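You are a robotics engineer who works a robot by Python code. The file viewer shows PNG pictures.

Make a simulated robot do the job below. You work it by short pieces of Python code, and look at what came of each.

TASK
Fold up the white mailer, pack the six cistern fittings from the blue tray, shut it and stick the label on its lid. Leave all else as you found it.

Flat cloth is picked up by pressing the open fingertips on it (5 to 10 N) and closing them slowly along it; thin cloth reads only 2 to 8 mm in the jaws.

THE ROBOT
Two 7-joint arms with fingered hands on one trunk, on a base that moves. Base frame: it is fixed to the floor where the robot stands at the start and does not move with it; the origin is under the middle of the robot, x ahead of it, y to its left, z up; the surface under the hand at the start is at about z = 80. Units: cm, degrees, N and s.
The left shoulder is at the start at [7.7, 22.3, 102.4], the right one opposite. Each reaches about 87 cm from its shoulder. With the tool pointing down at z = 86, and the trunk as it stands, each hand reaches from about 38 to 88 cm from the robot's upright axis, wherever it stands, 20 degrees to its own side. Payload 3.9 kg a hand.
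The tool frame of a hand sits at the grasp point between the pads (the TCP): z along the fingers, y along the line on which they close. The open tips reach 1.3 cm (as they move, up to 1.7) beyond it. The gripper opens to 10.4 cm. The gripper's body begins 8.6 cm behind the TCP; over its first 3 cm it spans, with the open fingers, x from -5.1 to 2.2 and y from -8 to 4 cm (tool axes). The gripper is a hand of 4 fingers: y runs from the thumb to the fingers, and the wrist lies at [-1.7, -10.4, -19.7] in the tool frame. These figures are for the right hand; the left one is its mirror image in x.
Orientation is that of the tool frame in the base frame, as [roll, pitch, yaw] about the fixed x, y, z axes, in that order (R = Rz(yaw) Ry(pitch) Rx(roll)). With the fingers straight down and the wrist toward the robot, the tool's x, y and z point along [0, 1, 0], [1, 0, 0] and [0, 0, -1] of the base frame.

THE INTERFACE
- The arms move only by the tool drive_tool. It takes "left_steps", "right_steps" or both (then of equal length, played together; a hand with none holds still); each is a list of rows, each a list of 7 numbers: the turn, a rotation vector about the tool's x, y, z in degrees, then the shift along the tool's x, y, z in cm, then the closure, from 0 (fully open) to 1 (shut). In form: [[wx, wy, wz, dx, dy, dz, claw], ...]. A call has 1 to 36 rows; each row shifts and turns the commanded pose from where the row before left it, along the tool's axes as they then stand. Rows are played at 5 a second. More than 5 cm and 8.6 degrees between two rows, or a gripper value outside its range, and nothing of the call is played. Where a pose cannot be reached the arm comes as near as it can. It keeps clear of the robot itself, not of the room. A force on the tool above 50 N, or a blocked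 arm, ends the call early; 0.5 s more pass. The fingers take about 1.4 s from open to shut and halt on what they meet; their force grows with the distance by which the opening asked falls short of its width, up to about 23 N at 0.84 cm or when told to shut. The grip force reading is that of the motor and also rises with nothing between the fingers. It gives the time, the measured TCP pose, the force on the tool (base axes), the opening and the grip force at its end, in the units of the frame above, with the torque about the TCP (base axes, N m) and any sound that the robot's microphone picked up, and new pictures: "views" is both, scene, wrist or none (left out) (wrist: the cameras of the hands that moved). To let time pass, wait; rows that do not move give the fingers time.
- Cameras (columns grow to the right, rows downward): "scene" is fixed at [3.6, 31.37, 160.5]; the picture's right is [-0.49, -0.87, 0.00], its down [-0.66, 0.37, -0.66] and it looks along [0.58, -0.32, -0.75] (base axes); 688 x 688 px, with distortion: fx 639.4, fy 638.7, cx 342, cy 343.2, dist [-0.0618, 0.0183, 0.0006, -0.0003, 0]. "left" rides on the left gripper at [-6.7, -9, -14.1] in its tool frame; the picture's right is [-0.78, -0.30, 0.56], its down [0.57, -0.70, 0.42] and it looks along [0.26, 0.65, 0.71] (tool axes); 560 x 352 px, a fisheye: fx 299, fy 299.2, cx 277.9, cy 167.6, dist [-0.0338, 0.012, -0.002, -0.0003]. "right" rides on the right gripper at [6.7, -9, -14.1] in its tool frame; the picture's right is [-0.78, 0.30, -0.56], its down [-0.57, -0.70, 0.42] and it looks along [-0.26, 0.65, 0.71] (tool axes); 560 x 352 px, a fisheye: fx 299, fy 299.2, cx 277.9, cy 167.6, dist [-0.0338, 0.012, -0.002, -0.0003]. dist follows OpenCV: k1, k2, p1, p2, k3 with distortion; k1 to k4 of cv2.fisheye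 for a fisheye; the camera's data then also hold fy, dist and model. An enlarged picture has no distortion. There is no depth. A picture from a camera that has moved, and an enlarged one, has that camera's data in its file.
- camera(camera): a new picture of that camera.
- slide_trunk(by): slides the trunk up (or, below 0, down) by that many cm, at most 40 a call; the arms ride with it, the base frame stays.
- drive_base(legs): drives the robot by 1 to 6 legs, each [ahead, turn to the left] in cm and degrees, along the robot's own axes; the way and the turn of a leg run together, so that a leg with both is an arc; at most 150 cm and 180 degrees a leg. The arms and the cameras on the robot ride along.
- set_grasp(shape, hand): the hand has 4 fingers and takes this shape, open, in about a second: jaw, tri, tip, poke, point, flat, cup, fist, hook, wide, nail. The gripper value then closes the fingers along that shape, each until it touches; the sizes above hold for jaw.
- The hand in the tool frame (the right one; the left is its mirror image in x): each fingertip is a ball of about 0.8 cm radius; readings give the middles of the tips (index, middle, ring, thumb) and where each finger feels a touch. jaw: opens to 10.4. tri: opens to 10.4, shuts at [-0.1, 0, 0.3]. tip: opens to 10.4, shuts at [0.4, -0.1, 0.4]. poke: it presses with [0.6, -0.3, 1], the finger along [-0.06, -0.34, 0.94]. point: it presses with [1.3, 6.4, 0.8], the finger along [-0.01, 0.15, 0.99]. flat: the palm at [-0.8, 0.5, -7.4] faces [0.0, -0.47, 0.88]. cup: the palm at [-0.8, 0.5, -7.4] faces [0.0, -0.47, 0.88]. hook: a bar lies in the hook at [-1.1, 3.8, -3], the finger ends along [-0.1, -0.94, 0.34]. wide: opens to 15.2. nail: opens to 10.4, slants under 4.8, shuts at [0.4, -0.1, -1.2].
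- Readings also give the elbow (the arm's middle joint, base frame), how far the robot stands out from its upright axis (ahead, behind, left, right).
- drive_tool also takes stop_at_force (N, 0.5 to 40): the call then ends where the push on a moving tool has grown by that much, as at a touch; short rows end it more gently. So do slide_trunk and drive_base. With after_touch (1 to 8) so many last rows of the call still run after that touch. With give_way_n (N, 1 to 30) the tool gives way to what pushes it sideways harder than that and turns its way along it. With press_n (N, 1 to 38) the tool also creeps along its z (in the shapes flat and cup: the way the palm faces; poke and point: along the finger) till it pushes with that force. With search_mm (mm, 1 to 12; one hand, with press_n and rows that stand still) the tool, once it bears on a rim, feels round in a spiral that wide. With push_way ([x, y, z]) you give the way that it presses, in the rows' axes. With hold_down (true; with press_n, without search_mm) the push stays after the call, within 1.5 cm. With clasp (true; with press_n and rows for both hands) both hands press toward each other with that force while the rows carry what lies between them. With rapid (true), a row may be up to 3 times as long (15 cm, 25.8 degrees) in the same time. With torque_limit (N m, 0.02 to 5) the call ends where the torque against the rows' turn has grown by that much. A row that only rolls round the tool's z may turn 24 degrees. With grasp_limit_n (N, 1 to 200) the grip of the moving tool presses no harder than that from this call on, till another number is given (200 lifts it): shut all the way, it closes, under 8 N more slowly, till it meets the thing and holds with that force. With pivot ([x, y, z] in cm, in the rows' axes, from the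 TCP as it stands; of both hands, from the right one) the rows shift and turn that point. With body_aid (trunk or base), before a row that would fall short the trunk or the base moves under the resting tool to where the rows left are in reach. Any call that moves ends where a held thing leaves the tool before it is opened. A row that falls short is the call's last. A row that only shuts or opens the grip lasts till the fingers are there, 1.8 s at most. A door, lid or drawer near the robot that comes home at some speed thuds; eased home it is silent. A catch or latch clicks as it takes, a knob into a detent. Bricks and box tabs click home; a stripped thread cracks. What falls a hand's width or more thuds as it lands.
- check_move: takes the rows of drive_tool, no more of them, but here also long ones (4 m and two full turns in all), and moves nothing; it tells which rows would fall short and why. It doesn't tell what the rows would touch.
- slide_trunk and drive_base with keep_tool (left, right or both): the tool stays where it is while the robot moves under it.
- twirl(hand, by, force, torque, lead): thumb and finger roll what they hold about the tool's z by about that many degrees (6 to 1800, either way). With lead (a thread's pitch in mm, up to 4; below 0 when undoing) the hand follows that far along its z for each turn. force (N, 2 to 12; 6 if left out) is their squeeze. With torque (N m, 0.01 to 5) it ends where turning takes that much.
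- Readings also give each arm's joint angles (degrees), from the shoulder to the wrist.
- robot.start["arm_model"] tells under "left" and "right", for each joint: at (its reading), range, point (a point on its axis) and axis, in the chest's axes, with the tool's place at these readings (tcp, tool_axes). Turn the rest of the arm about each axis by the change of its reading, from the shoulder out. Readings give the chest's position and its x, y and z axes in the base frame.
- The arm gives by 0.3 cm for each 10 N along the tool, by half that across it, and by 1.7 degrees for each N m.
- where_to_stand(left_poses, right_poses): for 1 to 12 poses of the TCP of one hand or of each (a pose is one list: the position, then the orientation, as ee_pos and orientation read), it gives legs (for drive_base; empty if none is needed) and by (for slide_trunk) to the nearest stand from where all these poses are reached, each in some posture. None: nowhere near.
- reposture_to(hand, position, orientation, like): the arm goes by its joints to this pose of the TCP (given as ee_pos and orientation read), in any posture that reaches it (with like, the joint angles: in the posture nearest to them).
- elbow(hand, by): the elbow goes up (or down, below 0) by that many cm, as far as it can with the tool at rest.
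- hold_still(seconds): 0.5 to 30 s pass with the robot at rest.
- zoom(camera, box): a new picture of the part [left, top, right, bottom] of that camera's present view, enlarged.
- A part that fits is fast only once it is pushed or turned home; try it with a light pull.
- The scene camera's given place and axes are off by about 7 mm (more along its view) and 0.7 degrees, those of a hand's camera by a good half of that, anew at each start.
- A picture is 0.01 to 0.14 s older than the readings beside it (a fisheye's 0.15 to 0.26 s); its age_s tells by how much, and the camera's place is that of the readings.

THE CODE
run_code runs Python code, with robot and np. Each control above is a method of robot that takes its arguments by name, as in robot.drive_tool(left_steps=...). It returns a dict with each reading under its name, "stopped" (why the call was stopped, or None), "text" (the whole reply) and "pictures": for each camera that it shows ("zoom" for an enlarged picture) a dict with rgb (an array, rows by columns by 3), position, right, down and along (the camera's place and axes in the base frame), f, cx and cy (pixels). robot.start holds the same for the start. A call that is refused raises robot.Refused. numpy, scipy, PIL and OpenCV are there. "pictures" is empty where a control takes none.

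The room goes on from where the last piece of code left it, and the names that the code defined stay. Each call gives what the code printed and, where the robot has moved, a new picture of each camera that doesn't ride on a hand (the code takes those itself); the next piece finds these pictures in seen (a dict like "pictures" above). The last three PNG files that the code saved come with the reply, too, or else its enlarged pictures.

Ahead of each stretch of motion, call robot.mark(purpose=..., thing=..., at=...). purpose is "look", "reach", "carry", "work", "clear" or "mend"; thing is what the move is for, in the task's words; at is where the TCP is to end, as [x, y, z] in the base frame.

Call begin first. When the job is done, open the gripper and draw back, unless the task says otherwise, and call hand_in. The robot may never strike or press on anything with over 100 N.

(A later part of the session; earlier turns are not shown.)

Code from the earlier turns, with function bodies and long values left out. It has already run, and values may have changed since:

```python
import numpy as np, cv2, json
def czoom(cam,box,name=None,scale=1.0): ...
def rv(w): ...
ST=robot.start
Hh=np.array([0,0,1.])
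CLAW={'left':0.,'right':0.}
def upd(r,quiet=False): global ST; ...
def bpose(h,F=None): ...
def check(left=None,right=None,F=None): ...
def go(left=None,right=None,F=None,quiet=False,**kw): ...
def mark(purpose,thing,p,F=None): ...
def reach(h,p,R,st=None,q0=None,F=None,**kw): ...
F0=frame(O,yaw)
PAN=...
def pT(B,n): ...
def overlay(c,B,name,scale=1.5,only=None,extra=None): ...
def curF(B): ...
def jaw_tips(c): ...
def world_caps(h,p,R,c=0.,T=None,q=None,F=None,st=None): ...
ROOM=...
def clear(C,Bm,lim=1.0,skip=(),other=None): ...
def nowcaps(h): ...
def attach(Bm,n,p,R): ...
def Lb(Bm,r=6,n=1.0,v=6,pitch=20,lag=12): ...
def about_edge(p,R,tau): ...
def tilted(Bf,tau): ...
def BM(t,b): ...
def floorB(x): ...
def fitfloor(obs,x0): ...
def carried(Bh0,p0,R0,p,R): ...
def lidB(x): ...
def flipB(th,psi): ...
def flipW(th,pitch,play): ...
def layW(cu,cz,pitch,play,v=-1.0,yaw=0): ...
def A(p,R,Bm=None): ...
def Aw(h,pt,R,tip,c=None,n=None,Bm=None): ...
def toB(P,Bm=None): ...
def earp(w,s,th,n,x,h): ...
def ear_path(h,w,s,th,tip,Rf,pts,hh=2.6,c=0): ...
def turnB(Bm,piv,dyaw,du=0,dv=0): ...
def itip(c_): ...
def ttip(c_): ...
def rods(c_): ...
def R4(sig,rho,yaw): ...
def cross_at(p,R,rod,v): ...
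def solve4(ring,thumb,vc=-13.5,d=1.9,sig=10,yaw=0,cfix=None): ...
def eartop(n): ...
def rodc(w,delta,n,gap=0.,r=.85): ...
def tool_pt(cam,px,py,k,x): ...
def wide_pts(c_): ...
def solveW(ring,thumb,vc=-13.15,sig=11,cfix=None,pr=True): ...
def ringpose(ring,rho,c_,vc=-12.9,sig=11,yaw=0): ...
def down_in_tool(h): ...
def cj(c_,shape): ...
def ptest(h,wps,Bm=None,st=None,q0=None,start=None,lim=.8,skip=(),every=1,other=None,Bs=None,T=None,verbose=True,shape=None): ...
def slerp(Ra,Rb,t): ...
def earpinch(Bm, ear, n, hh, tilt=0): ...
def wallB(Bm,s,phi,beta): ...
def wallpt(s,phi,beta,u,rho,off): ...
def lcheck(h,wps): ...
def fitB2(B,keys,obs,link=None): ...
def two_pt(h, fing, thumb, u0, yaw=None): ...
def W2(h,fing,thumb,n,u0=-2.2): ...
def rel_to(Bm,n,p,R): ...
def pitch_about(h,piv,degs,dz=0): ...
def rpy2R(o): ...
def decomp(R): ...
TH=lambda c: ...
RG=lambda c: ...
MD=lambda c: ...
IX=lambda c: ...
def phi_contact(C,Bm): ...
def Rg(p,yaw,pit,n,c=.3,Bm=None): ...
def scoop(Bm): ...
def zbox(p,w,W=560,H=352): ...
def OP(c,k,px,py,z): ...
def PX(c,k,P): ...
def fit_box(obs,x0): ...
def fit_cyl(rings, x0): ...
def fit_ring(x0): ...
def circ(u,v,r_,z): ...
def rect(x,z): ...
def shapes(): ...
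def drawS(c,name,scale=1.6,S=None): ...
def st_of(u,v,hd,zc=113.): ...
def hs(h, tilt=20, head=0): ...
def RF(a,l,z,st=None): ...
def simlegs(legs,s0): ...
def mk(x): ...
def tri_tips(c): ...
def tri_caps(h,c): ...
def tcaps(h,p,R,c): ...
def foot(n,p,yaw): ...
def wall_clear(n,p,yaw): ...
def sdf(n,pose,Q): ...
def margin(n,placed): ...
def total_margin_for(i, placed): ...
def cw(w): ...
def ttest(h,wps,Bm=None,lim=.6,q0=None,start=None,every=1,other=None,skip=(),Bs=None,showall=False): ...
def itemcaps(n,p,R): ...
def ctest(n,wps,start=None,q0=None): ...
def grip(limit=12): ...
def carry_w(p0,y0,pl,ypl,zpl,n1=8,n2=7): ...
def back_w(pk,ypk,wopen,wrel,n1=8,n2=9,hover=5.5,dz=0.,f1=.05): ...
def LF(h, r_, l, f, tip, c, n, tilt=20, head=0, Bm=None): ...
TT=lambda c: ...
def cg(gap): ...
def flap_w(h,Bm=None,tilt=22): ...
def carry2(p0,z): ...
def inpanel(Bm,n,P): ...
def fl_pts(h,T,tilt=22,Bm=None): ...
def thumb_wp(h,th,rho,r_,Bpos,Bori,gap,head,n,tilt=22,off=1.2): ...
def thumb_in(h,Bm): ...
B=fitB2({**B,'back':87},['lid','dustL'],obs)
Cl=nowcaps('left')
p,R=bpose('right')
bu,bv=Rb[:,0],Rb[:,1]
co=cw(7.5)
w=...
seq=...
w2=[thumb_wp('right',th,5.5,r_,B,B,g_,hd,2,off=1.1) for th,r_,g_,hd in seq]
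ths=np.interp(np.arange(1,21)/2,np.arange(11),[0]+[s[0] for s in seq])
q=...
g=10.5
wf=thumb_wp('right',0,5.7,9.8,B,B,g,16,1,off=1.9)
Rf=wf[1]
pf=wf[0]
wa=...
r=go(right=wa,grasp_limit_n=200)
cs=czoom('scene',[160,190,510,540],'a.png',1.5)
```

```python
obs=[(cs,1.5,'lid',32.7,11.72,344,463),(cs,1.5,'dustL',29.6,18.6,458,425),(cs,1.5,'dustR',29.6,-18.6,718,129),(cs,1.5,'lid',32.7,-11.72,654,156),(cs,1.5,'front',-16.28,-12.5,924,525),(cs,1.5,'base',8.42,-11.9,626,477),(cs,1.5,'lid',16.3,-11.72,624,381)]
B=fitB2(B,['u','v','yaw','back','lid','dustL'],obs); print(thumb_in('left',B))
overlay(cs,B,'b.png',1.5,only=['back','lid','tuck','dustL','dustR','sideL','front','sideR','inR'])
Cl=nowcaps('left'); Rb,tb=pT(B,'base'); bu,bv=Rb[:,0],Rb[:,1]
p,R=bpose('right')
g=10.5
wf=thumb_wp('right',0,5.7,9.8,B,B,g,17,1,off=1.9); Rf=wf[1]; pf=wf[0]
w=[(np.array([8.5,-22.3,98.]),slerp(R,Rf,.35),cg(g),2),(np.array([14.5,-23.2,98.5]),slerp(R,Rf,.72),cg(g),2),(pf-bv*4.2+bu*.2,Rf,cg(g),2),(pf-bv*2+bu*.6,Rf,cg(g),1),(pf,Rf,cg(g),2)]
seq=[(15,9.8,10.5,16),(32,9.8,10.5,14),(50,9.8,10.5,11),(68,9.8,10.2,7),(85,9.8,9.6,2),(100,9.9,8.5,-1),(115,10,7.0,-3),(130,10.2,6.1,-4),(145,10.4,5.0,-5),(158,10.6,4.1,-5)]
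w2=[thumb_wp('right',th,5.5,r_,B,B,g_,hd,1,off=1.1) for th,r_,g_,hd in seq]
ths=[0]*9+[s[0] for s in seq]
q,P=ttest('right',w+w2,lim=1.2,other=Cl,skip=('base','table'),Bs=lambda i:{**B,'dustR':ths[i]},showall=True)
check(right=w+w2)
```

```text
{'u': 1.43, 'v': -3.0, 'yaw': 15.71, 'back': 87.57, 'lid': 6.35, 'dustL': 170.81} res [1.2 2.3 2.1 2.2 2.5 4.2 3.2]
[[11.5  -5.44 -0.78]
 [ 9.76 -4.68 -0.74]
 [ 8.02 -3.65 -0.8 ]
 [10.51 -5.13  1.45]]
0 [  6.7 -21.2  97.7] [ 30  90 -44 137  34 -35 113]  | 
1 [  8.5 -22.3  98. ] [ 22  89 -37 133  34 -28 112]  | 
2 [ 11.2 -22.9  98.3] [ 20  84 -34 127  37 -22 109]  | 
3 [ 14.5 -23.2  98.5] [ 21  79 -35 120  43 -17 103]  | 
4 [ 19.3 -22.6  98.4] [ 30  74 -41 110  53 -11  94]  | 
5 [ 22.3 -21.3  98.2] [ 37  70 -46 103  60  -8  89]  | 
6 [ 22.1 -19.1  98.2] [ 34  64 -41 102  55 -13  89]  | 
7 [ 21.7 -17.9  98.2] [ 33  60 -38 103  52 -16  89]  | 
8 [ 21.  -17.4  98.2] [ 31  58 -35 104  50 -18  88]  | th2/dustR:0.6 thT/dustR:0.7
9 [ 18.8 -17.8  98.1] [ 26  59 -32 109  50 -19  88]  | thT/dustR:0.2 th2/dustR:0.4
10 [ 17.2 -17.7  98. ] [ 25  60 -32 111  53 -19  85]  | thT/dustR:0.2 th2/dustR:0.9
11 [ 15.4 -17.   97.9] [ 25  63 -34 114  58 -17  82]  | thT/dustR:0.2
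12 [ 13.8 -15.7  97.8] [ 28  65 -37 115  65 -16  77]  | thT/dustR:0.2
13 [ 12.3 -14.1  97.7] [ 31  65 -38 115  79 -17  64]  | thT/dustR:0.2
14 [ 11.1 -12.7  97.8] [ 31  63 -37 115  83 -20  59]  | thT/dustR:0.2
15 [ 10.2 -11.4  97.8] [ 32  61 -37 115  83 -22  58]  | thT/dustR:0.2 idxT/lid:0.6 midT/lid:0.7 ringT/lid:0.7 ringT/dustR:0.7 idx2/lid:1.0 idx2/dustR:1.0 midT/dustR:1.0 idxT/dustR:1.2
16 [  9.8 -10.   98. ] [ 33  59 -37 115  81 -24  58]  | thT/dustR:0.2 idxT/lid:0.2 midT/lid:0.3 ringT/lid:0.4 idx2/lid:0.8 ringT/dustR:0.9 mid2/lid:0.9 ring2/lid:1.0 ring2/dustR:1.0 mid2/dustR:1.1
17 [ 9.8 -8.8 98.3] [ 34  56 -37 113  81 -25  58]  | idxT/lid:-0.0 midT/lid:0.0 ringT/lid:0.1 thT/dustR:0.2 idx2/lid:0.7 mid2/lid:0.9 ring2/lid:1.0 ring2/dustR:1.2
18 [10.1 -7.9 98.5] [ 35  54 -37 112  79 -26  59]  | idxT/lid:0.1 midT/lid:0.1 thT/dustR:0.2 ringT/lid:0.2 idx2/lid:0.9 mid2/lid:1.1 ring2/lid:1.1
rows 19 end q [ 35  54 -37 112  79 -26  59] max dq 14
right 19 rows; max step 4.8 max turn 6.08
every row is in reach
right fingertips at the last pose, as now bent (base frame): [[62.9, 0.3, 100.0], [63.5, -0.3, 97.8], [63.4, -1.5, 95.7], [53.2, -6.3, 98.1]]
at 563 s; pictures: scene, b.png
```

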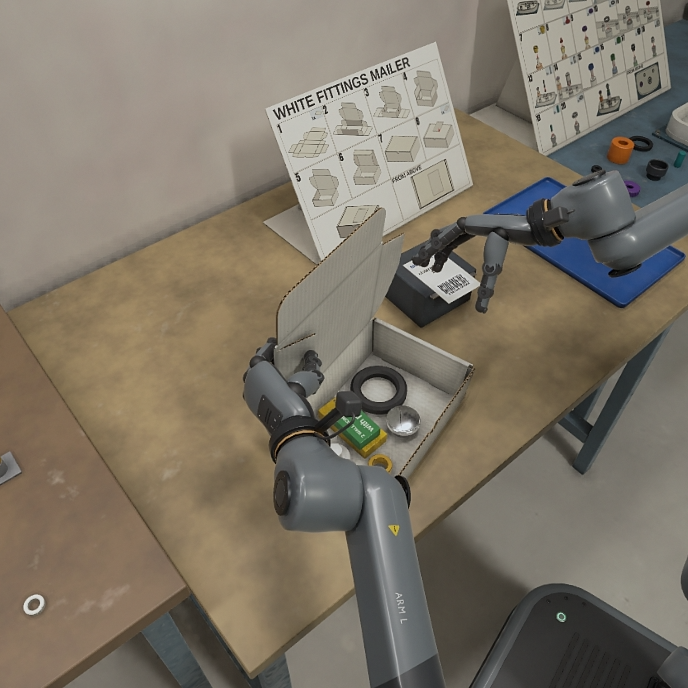

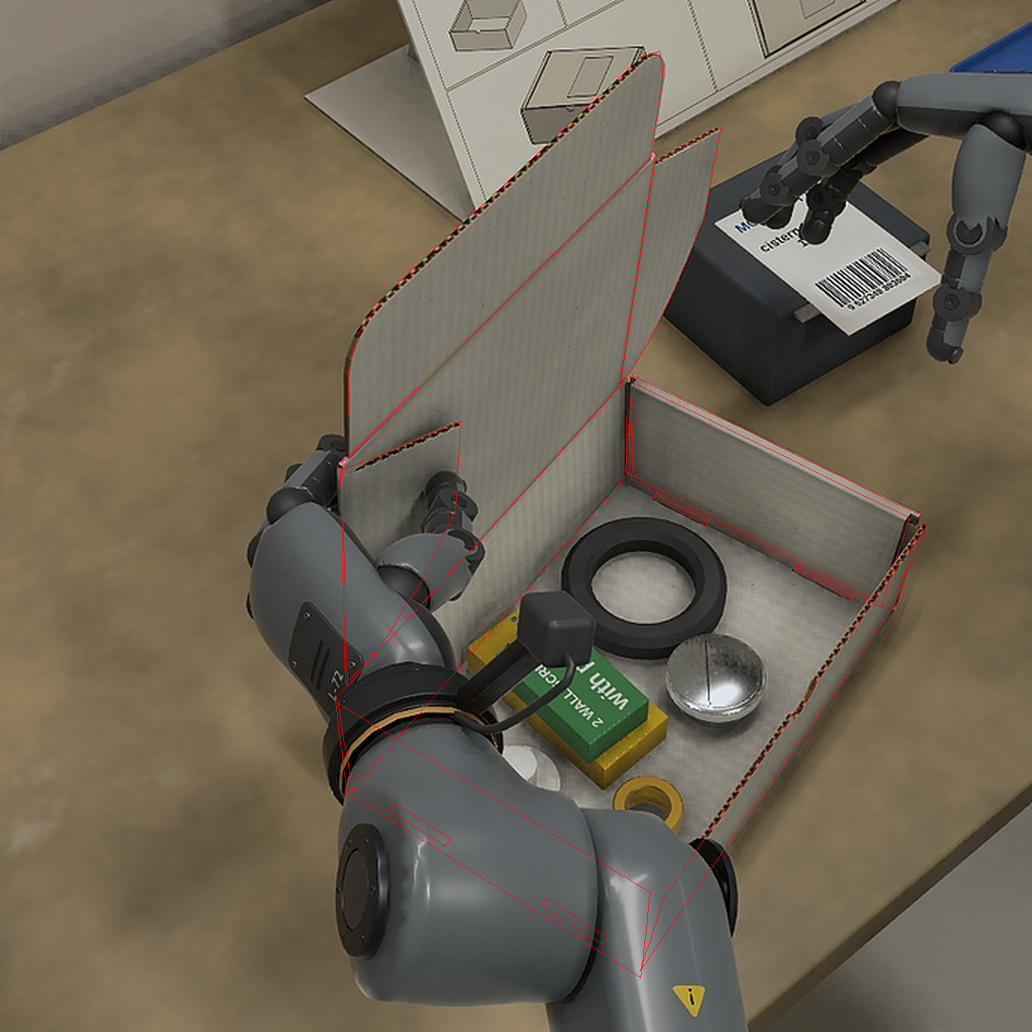

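```python
mark('reach','right dust flap of the white mailer',pf)
r=go(right=w+[(*x[:3],2) for x in w2[:3]])
cs=czoom('scene',[160,190,510,540],'a.png',1.5)
overlay(cs,{**B,'dustR':50},'b.png',1.5,only=['back','lid','tuck','dustL','dustR','sideR','front'])
print(thumb_in('right',B)); print(ST['left_torque'])
```

```text
t 566.6 stopped: None
  left jaw tcp [ 6.64  5.33 98.69] F [-2.9 -0.2  3.6] w 1.4 gf 19.8 q [ 17  61 -29 120  40 -18  94]
  right jaw tcp [ 15.33 -17.35  97.97] F [ 3.8 -0.6 -0.7] w 9.2 gf 0.1 q [ 34  72 -51 110  24  -3 122]
  * left_touch [[-0.78, 0.67, 0.2], [1.06, 0.78, 0.09], [3.11, 0.84, -0.2], [0.11, -0.39, 0.36]]
  * right_touch [None, None, None, [0.35, -6.1, 1.03]]
  * right joints allow a turn about the tool's z of [170.0, -360.0]
[[10.86  5.94 -6.38]
 [ 8.89  6.86 -6.57]
 [ 6.83  8.05 -6.25]
 [ 9.85  4.64  3.6 ]]
[-0.07, -0.06, -0.37]
at 567 s; pictures: scene, a.png, b.png
```

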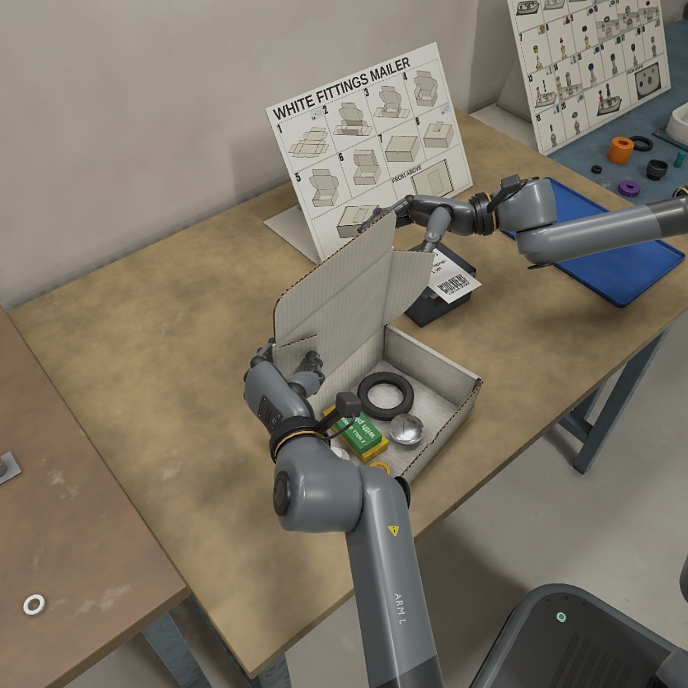

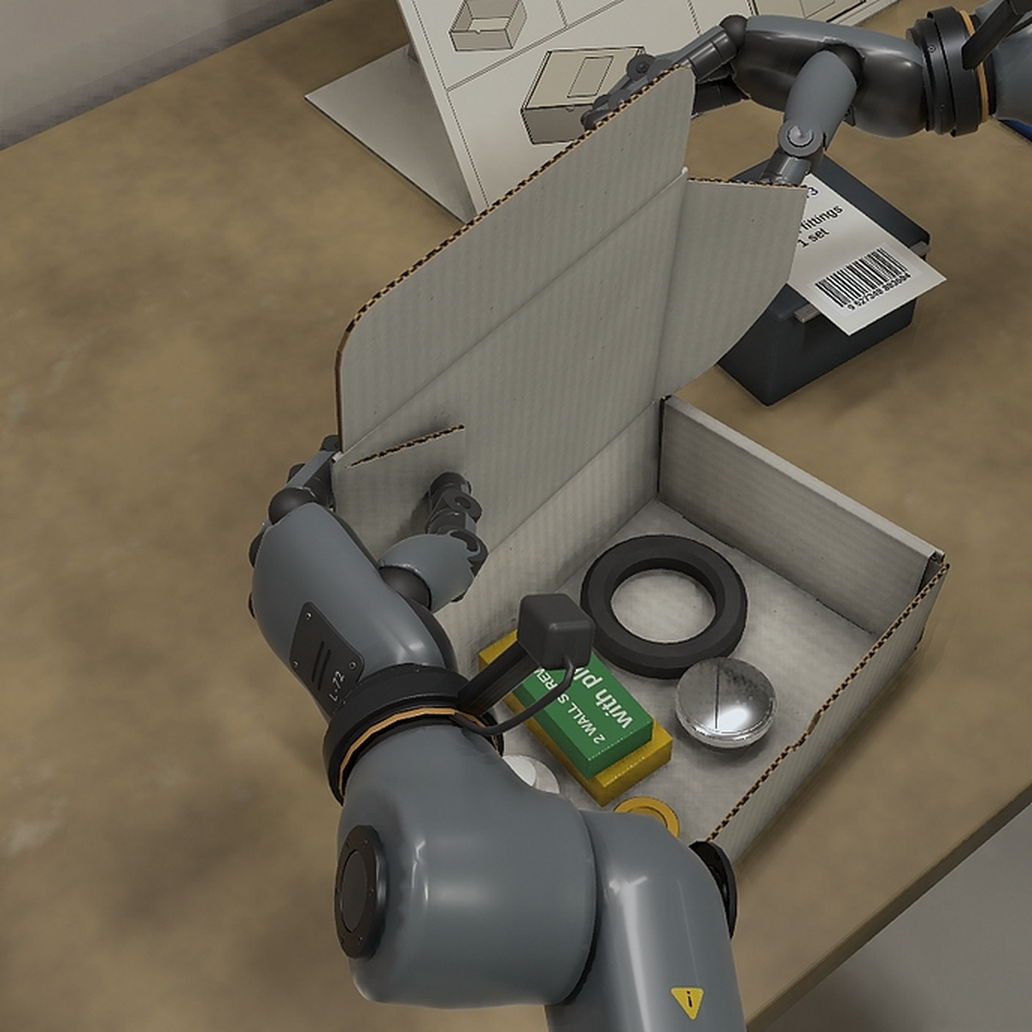

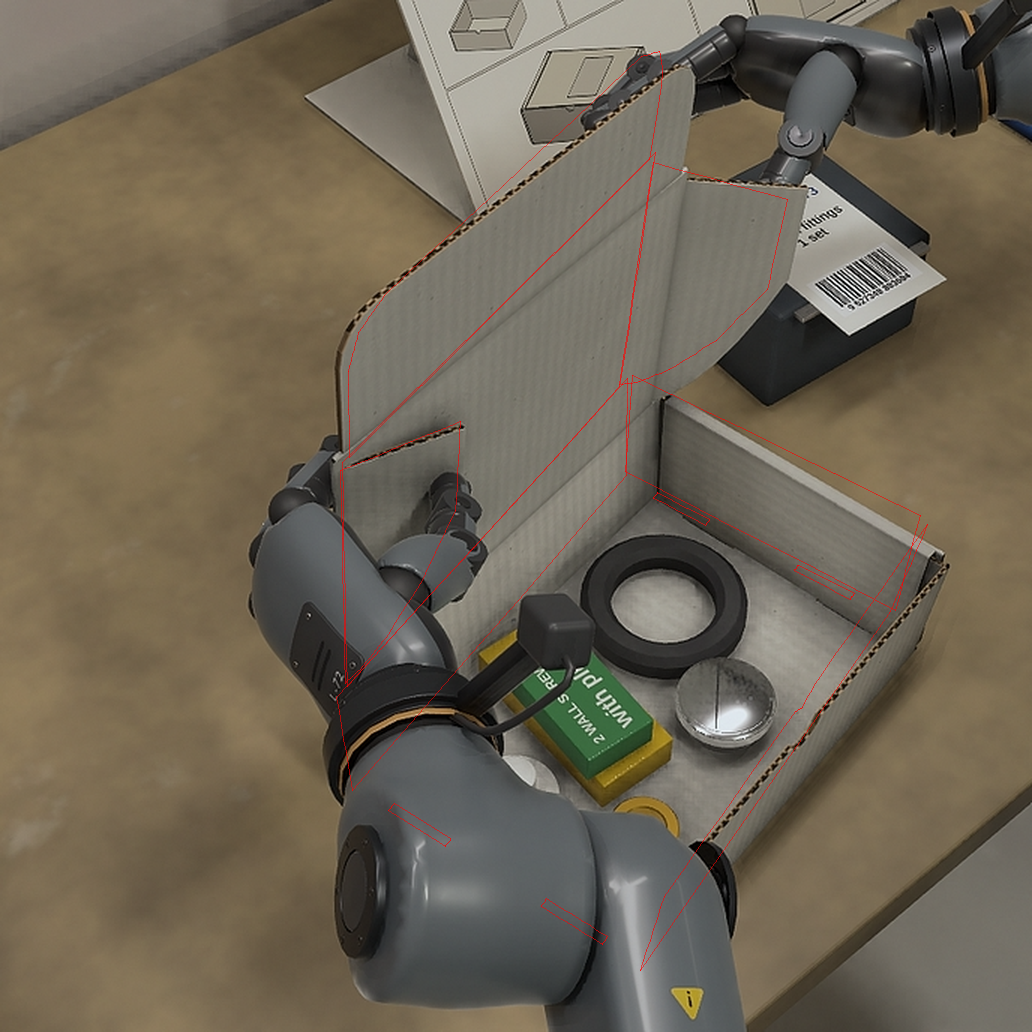

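```python
obs=[(cs,1.5,'lid',32.7,11.72,337,458),(cs,1.5,'dustL',29.6,18.6,463,428),(cs,1.5,'dustR',29.6,-18.6,806,188),(cs,1.5,'lid',32.7,-11.72,685,172),(cs,1.5,'front',-16.28,-12.5,947,564),(cs,1.5,'base',8.42,-11.9,659,498),(cs,1.5,'lid',16.3,-11.72,660,401)]
B=fitB2({**B,'dustR':35},['u','v','yaw','back','lid','dustL','dustR'],obs); print(thumb_in('left',B)); print(thumb_in('right',B))
p,R=bpose('right'); t=p+R@np.array(ST['right_fingertips'][3]); print(np.round(inpanel(B,'dustR',t)-[16.2,-11.72,0],2))
Cl=nowcaps('left')
seq=[(50,9.8,10.5,12),(68,9.8,10.2,8),(85,9.8,9.6,3),(100,9.9,8.5,-1),(115,10,7.0,-3),(130,10.2,6.1,-4),(145,10.4,5.0,-5),(158,10.6,4.1,-5)]
w2=[thumb_wp('right',th,5.2,r_,B,B,g_,hd,2,off=1.1) for th,r_,g_,hd in seq]
ths=np.interp(np.arange(1,17)/2,np.arange(9),[B['dustR']]+[s[0] for s in seq])
q,P=ttest('right',w2,lim=.8,other=Cl,skip=('base','table'),Bs=lambda i:{**B,'dustR':ths[i]},showall=True)
check(right=w2)
```

```text
{'u': 0.22, 'v': -2.5, 'yaw': 10.4, 'back': 88.81, 'lid': 3.38, 'dustL': 171.17, 'dustR': 28.25} res [1.5 1.6 2.2 2.6 3.  5.  2.6]
[[11.53 -5.45 -0.75]
 [ 9.79 -4.62 -0.9 ]
 [ 8.05 -3.68 -0.88]
 [10.47 -5.35  1.3 ]]
[[10.94  5.24 -8.88]
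 [ 8.97  6.13 -9.22]
 [ 6.9   7.33 -9.07]
 [ 9.62  4.86  1.14]]
[ 9.62 -4.82 -1.3 ]
0 [ 14.2 -17.5  97.9] [ 25  68 -40 116  30 -13 114]  | thT/dustR:0.1
1 [ 13.2 -17.6  97.8] [ 19  63 -33 119  31 -20 109]  | thT/dustR:0.2
2 [ 12.4 -17.1  97.8] [ 18  62 -31 120  34 -22 104]  | thT/dustR:0.2
3 [ 11.7 -16.2  97.8] [ 20  62 -32 121  39 -21 100]  | thT/dustR:0.2
4 [ 11.1 -15.4  97.8] [ 21  63 -34 121  43 -20  96]  | thT/dustR:0.2
5 [ 10.5 -14.5  97.8] [ 24  64 -36 121  48 -19  93]  | thT/dustR:0.2
6 [  9.9 -13.8  97.8] [ 26  65 -38 121  52 -18  90]  | thT/dustR:0.2
7 [  9.4 -13.   97.8] [ 28  65 -39 121  55 -18  87]  | thT/dustR:0.2
8 [  8.9 -12.3  97.9] [ 28  65 -40 121  56 -18  86]  | thT/dustR:0.2
9 [  8.6 -11.7  97.9] [ 29  64 -40 121  57 -19  85]  | thT/dustR:0.2
10 [  8.4 -11.   98. ] [ 29  63 -40 121  57 -20  84]  | thT/dustR:0.2 idxT/lid:0.6 midT/lid:0.7 ringT/lid:0.7
11 [  8.4 -10.4  98.1] [ 30  61 -40 120  57 -21  84]  | thT/dustR:0.2 idxT/lid:0.5 midT/lid:0.5 ringT/lid:0.6
12 [ 8.4 -9.8 98.2] [ 31  60 -40 120  58 -22  82]  | thT/dustR:0.1 idxT/lid:0.3 midT/lid:0.4 ringT/lid:0.5
13 [ 8.4 -9.2 98.3] [ 31  59 -40 119  59 -23  81]  | idxT/lid:0.2 thT/dustR:0.2 midT/lid:0.2 ringT/lid:0.3
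14 [ 8.5 -8.8 98.5] [ 31  58 -39 119  59 -24  81]  | idxT/lid:0.1 thT/dustR:0.2 midT/lid:0.2 ringT/lid:0.3
15 [ 8.7 -8.4 98.6] [ 31  56 -38 118  59 -25  80]  | thT/dustR:0.2 idxT/lid:0.2 midT/lid:0.2 ringT/lid:0.3
rows 16 end q [ 31  56 -38 118  59 -25  80] max dq 7
right 16 rows; max step 1.13 max turn 4.0
every row is in reach
right fingertips at the last pose, as now bent (base frame): [[61.0, -0.7, 99.4], [61.9, -1.5, 97.5], [62.4, -2.5, 95.5], [52.4, -5.7, 98.2]]
at 567 s; pictures: scene
```

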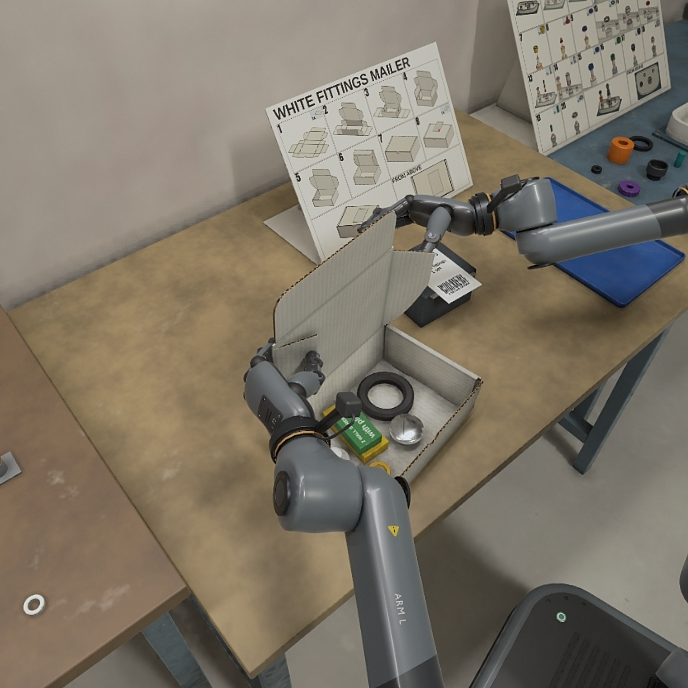

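```python
w2=[thumb_wp('right',th,5.35,r_,B,B,g_,hd,2,off=1.1) for th,r_,g_,hd in seq]
mark('work','right dust flap of the white mailer',w2[-1][0])
r=go(right=w2[:3])
cs=czoom('scene',[160,190,510,540],'a.png',1.5)
overlay(cs,{**B,'dustR':85},'b.png',1.5,only=['back','lid','tuck','dustL','dustR','sideR','front'])
print(thumb_in('right',B)); print(ST['left_torque'])
```

```text
t 568.3 stopped: None
  left jaw tcp [ 6.62  5.41 98.94] F [-1.3  1.7  3.9] w 1.4 gf 20.3 q [ 17  61 -29 120  40 -18  94]
  right jaw tcp [ 10.31 -14.52  97.72] F [ 2.2 -1.8  0.3] w 7.92 gf 0.0 q [ 34  74 -52 118  21  -8 126]
  * left_touch [[-0.82, 0.67, 0.15], [1.05, 0.78, 0.04], [3.11, 0.9, -0.18], [0.08, -0.43, 0.32]]
  * right_touch [None, None, None, [0.33, -5.28, 1.15]]
  * right joints allow a turn about the tool's z of [160.0, -350.0]
[[10.72  1.3  -4.17]
 [ 8.66  2.22 -4.23]
 [ 6.7   3.49 -4.21]
 [ 9.66  1.49  5.11]]
[-0.01, -0.07, -0.3]
at 568 s; pictures: scene, a.png, b.png
```

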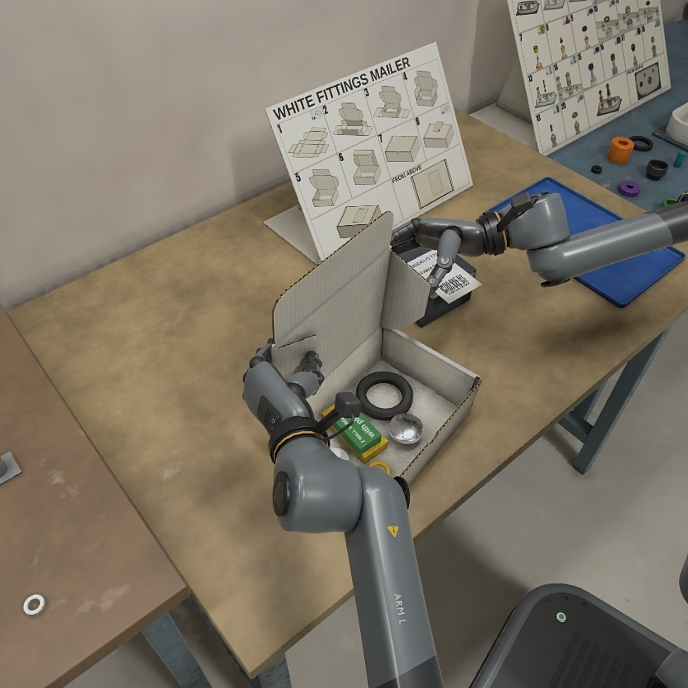

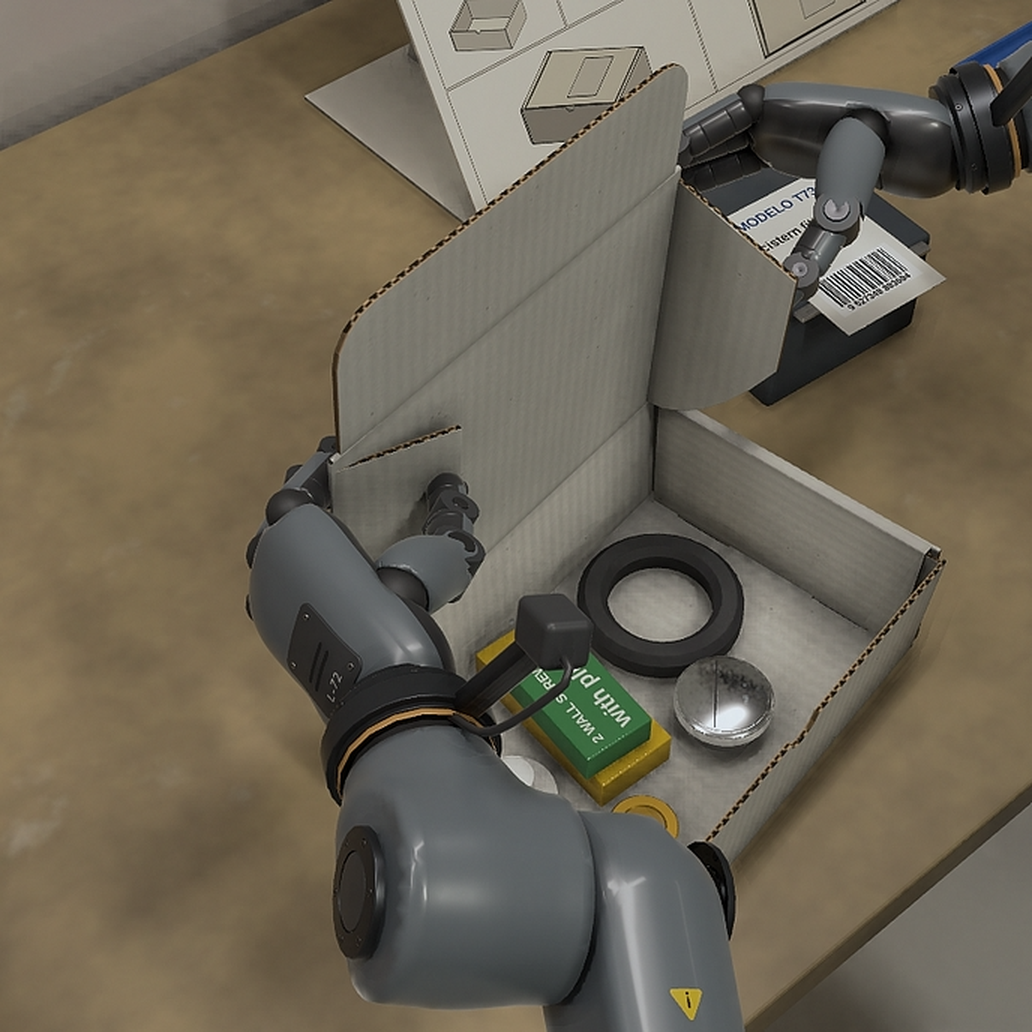

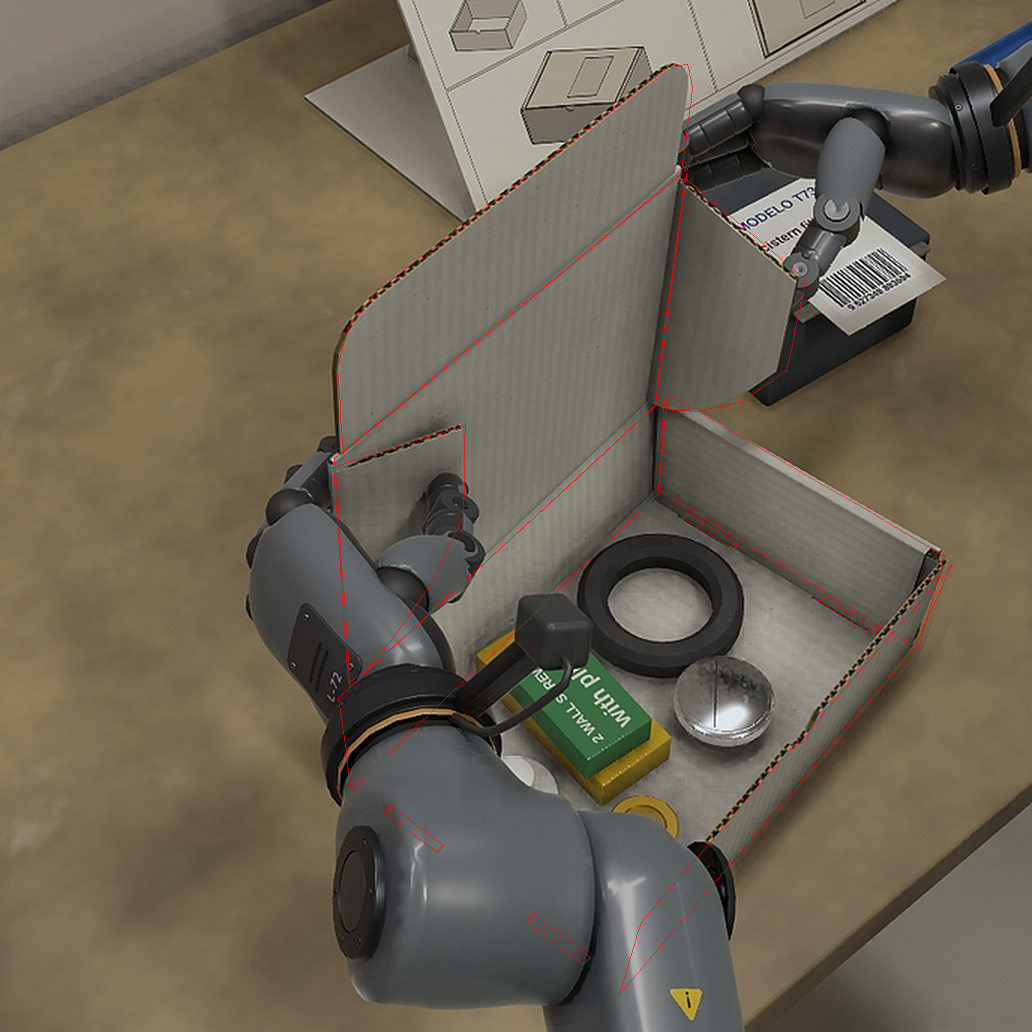

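```python
B={**B,'v':B['v']+.15,'yaw':B['yaw']+.3}
seq=[(100,9.9,8.4,-1),(115,10,6.9,-3),(130,10.2,6.0,-4),(143,10.4,5.2,-5),(154,10.6,4.4,-5)]
w2=[thumb_wp('right',th,5.2,r_,B,B,g_,hd,2,off=1.1) for th,r_,g_,hd in seq]
mark('work','right dust flap of the white mailer',w2[-1][0])
r=go(right=w2)
cs=czoom('scene',[160,190,510,540],'a.png',1.5)
overlay(cs,{**B,'dustR':155},'b.png',1.5,only=['back','lid','tuck','dustL','dustR','sideR','front'])
print(thumb_in('right',B)); print(ST['left_torque'])
```

```text
t 570.8 stopped: None
  left jaw tcp [ 6.72  5.53 98.73] F [1.6 2.9 3.7] w 1.41 gf 20.0 q [ 17  61 -29 120  40 -18  94]
  right jaw tcp [ 8.77 -8.4  98.54] F [-0.  -0.8 -0.1] w 2.98 gf 5.6 q [ 49  70 -66 115  27  -5 123]
  * left_touch [[-0.81, 0.68, 0.08], [1.14, 0.69, 0.09], [3.04, 0.8, -0.24], [0.1, -0.42, 0.34]]
  * right_touch [[0.88, 1.65, 0.52], None, [-3.04, 1.56, 0.14], [0.08, -1.24, 0.45]]
  * right joints allow a turn about the tool's z of [160.0, -360.0]
[[11.33 -5.07 -1.42]
 [ 9.56 -4.42 -1.54]
 [ 7.79 -3.33 -1.3 ]
 [10.61 -4.23  2.89]]
[-0.04, -0.06, -0.23]
at 571 s; pictures: scene, a.png, b.png
```

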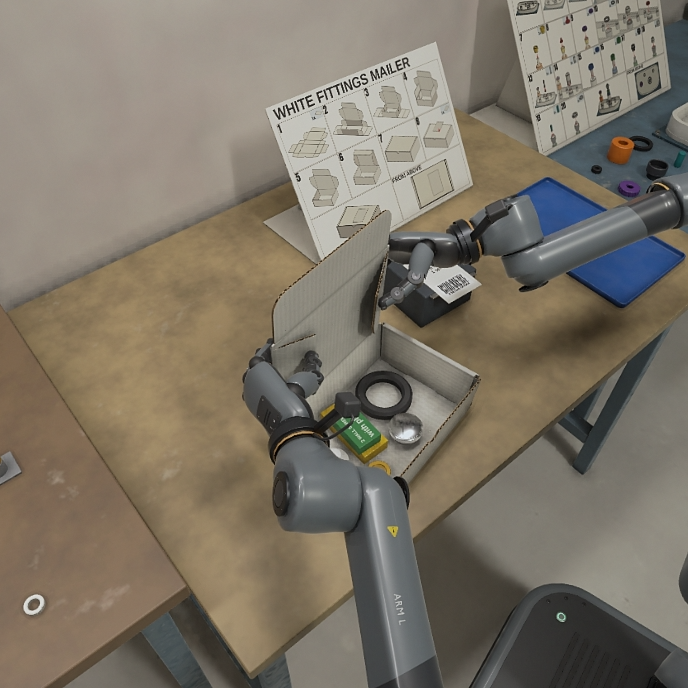

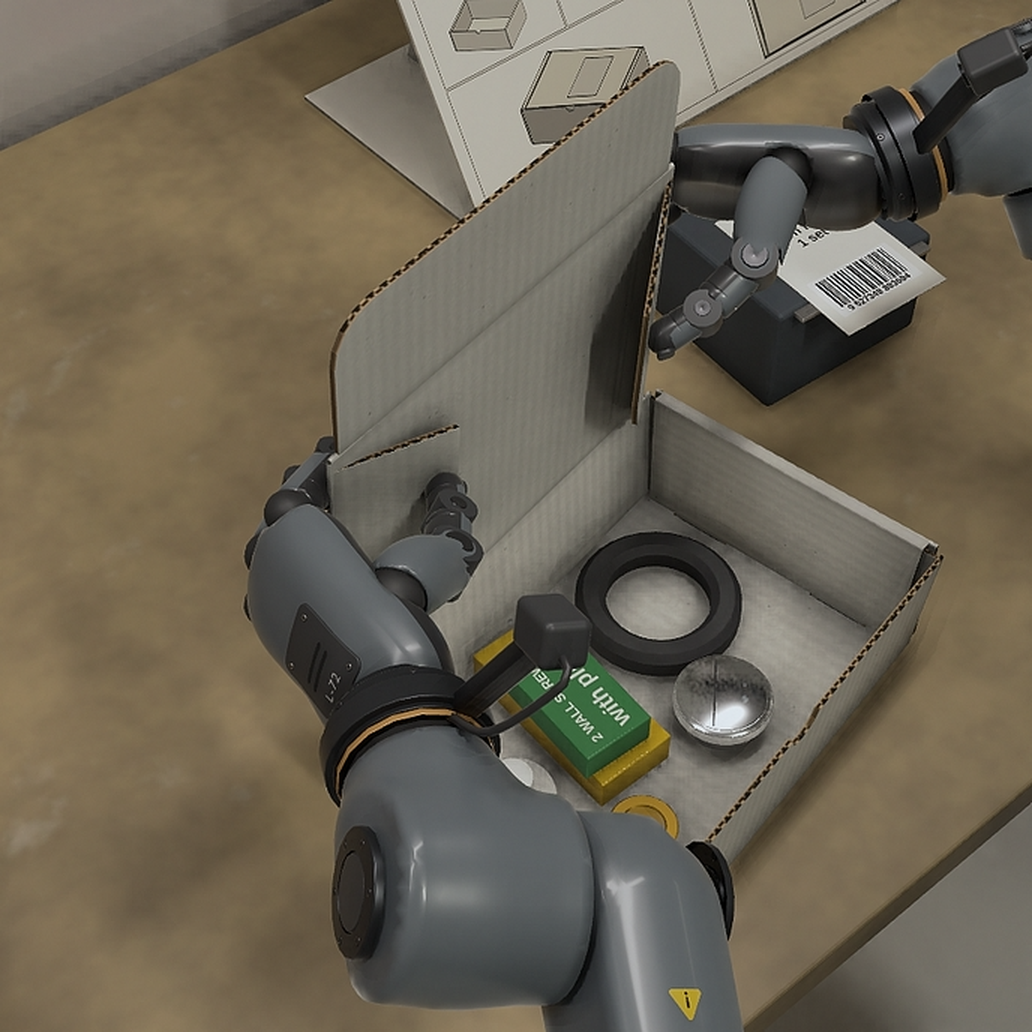

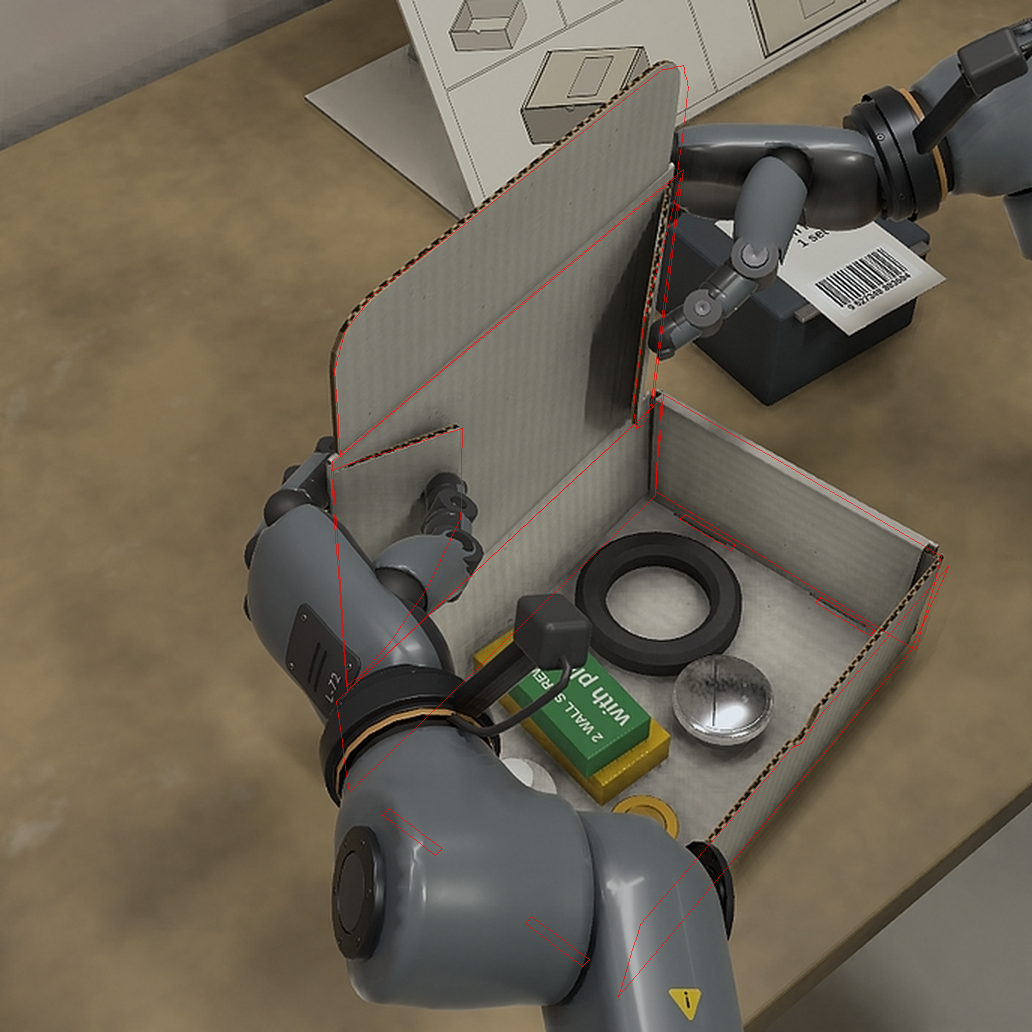

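```python
obs=[(cs,1.5,'lid',32.7,11.72,332,460),(cs,1.5,'dustL',29.6,18.6,458,427),(cs,1.5,'dustR',29.6,-18.6,645,335),(cs,1.5,'dustR',23.4,-18.6,635,422),(cs,1.5,'lid',32.7,-11.72,673,168),(cs,1.5,'front',-16.28,-12.5,941,557),(cs,1.5,'base',8.42,-11.9,649,496),(cs,1.5,'lid',16.3,-11.72,649,399)]
B=fitB2({**B,'dustR':150},['u','v','yaw','back','lid','dustL','dustR'],obs); print(thumb_in('left',B)); print(thumb_in('right',B))
Cl=nowcaps('left')
for tau in [30,60,80,95,105]: print(tau,clear(Cl,{**B,'tuck':tau},3.5,skip=[k for k in list(PAN)+list(ROOM) if k!='tuck']))
def tk(Bm,tau,rho,phi,psi,vt,gap,n,off=1.08,ff=-.95):
    t,f=np.radians(tau),np.radians(phi)
    tip=np.array([32.6+rho*np.cos(t)+off*np.sin(t),vt,rho*np.sin(t)-off*np.cos(t)])
    z=np.array([-np.cos(f),0,np.sin(f)]); y=np.array([-np.sin(f),0,-np.cos(f)]); R=np.c_[np.cross(y,z),y,z]
    Rr=rv(y*np.radians(psi))@R
    if Rr[1,2]*psi<0: Rr=rv(-y*np.radians(psi))@R
    if gap is None:
        gs=np.arange(2,12.03,.02); fs=[max((tip+Rr@(jaw_tips(cg(g))[i]-TT(cg(g))))[2] for i in range(3)) for g in gs]
        gap=gs[np.argmin(np.abs(np.array(fs)-ff))]
    c=cg(gap); return (*attach(Bm,'lid',tip-Rr@TT(c),Rr),c,n)
q0=np.array(ST['right_joint angles'],float)
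for psi in [0,20,35,50]:
    print('psi',psi); q=q0
    for tau,rho,phi,al in [(0,6,8,88),(50,5.8,12,88),(100,4.7,22,88),(102,4.6,32,60),(102,4.6,42,35),(102,4.6,48,15)]:
        Bm={**B,'lid':180-al-B['back'],'tuck':tau,'dustR':86,'dustL':171 if al>80 else 95}
        p,R,c,n=tk(Bm,tau,rho,phi,psi,4,None if tau>90 else 8,1)
        for _ in range(3): q,ep,er=reach('right',p,R,None,q,F0,qref=q,wq=0.002)
        print(' ',tau,al,np.round(p,1),round(12.03-10.4*c,1),np.round(q).astype(int),round(ep,1),round(er,1),clear(world_caps('right',p,R,c,None,q),Bm,.8,other=Cl if al>80 else None))
```

```text
{'u': 0.45, 'v': -2.21, 'yaw': 11.14, 'back': 88.55, 'lid': 4.57, 'dustL': 172.41, 'dustR': 151.85} res [3.6 0.8 9.1 7.1 4.4 3.9 5.  3.5]
[[11.56 -5.63 -0.83]
 [ 9.82 -4.8  -0.96]
 [ 8.11 -3.74 -0.82]
 [10.67 -5.57  1.38]]
[[11.33 -4.9  -1.27]
 [ 9.55 -4.24 -1.36]
 [ 7.79 -3.15 -1.08]
 [10.68 -4.09  3.06]]
30 idx1/tuck:1.3 palm/tuck:2.0 idx2/tuck:2.3 idxT/tuck:3.2
60 idx1/tuck:1.3 palm/tuck:2.0 idx2/tuck:2.3 idxT/tuck:3.2
80 idx1/tuck:1.3 palm/tuck:1.9 idx2/tuck:2.3 th1/tuck:2.6 idxT/tuck:3.2
95 idx1/tuck:1.3 th1/tuck:1.4 palm/tuck:1.8 idx2/tuck:2.3 th2/tuck:2.4 idxT/tuck:3.2
105 th1/tuck:0.5 idx1/tuck:1.3 th2/tuck:1.4 palm/tuck:1.8 idx2/tuck:2.3 thT/tuck:2.9 idxT/tuck:3.2
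psi 0
  0 88 [ 12.4   4.2 110.1] 8.0 [113  26 -86  69  88 -78  70] 0.0 0.0 thT/tuck:0.2 th2/tuck:0.4
  50 88 [  7.7   3.3 108.2] 8.0 [115  31 -89  81  93 -78  77] 0.0 0.0 thT/tuck:0.2
  100 88 [  5.8   2.9 103.5] 6.3 [111  29 -88  78  99 -79  74] 0.0 0.0 midT/lid:0.0 idxT/lid:0.1 thT/tuck:0.1 ringT/lid:0.2 idxT/OTHER:0.2
  102 60 [-0.6  1.7 99.9] 6.8 [112  37 -93 111  74 -75 104] 0.0 0.0 midT/lid:0.1 idxT/lid:0.1 thT/tuck:0.2 ringT/lid:0.3
  102 35 [-4.1  1.  94.6] 7.8 [106  33 -99 122  49 -85 124] 0.0 0.0 midT/lid:0.0 idxT/lid:0.1 thT/tuck:0.1 ringT/lid:0.3
  102 15 [-5.   0.8 89.8] 8.7 [  97   24 -107  121   28  -97  133] 0.0 0.0 thT/front:-0.6 midT/lid:0.0 idxT/lid:0.1 thT/tuck:0.2 ringT/lid:0.3 th2/front:0.7
psi 20
  0 88 [ 12.4   4.1 110.1] 8.0 [101  38 -74  84  80 -68  82] 0.0 0.0 thT/tuck:0.2 th2/tuck:0.3
  50 88 [  7.7   3.2 108.2] 8.0 [102  43 -78  94  84 -68  89] 0.0 0.0 thT/tuck:0.2
  100 88 [  6.    2.9 103.4] 6.6 [ 99  41 -78  92  91 -69  87] 0.0 0.0 ringT/lid:0.1 thT/tuck:0.1 midT/lid:0.2 idxT/lid:0.5 idxT/OTHER:0.5
  102 60 [-0.4  1.6 99.9] 7.3 [ 89  47 -78 120  56 -71 110] 0.0 0.0 ringT/lid:0.0 thT/tuck:0.1 midT/lid:0.2 idxT/lid:0.6
  102 35 [-3.7  1.  94.6] 8.5 [ 64  38 -75 127  17 -85 109] 0.0 0.0 ringT/lid:0.1 thT/tuck:0.1 midT/lid:0.3
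  102 15 [-4.6  0.8 90. ] 9.6 [ 25  19 -64 119 -28 -77  82] 0.0 0.0 thT/front:-0.5 ringT/lid:0.1 thT/tuck:0.2 midT/lid:0.4 th2/front:0.6
psi 35
  0 88 [ 12.4   4.1 110.1] 8.0 [ 90  43 -66  92  74 -60  90] 0.0 0.0 th2/tuck:0.1 thT/tuck:0.1
  50 88 [  7.7   3.2 108.2] 8.0 [ 89  47 -67 102  75 -61  97] 0.0 0.0 thT/tuck:0.2
  100 88 [  6.1   2.9 103.4] 6.9 [ 86  46 -68 101  82 -62  96] 0.0 0.0 ringT/lid:0.1 thT/tuck:0.2 midT/lid:0.4 idxT/OTHER:0.7
  102 60 [-0.1  1.6 99.9] 7.8 [ 64  44 -60 123  41 -70 107] 0.0 0.0 ringT/lid:0.0 thT/tuck:0.2 midT/lid:0.5
  102 35 [-3.4  1.  94.7] 9.2 [ 32  26 -54 126   1 -74  89] 0.0 0.0 ringT/lid:0.1 thT/tuck:0.1 midT/lid:0.7
  102 15 [-4.1  0.9 90.1] 10.5 [ 15  22 -57 121 -27 -56  85] 0.0 0.0 thT/front:-0.5 ringT/lid:0.0 thT/tuck:0.1 th2/front:0.4 midT/lid:0.8
psi 50
  0 88 [ 12.4   4.1 110. ] 8.0 [ 79  47 -61  98  67 -49  98] 0.0 0.0 th2/tuck:-0.1 thT/tuck:0.1
  50 88 [  7.7   3.1 108.2] 8.0 [ 72  47 -55 108  63 -56 103] 0.0 0.0 thT/tuck:0.2
  100 88 [  6.2   2.8 103.3] 7.2 [ 68  45 -54 107  68 -58 103] 0.0 0.0 ringT/lid:0.1 palm/lid:0.1 palm/tuck:0.1 thT/tuck:0.1 midT/OTHER:0.5 midT/lid:0.6 ring1/lid:0.8
  102 60 [ 0.1  1.6 99.8] 8.2 [ 41  34 -45 124  29 -66  98] 0.0 0.0 palm/lid:-0.2 palm/tuck:-0.2 ringT/lid:0.1 thT/tuck:0.1
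  102 35 [-3.1  1.  94.7] 9.9 [ 20  25 -48 126   0 -55  87] 0.0 0.0 palm/lid:-0.3 palm/tuck:-0.3 ringT/lid:0.1 thT/tuck:0.1
  102 15 [-3.8  0.9 90.3] 11.3 [  8  23 -51 119 -24 -35  88] 0.0 0.0 thT/front:-0.4 palm/lid:-0.2 palm/tuck:-0.2 ringT/lid:0.1 th2/front:0.1 thT/tuck:0.2 th2/tuck:0.4 th1/lid:0.4 th1/tuck:0.5 ring2/lid:0.7
at 571 s; pictures: none, as the robot has not moved
```

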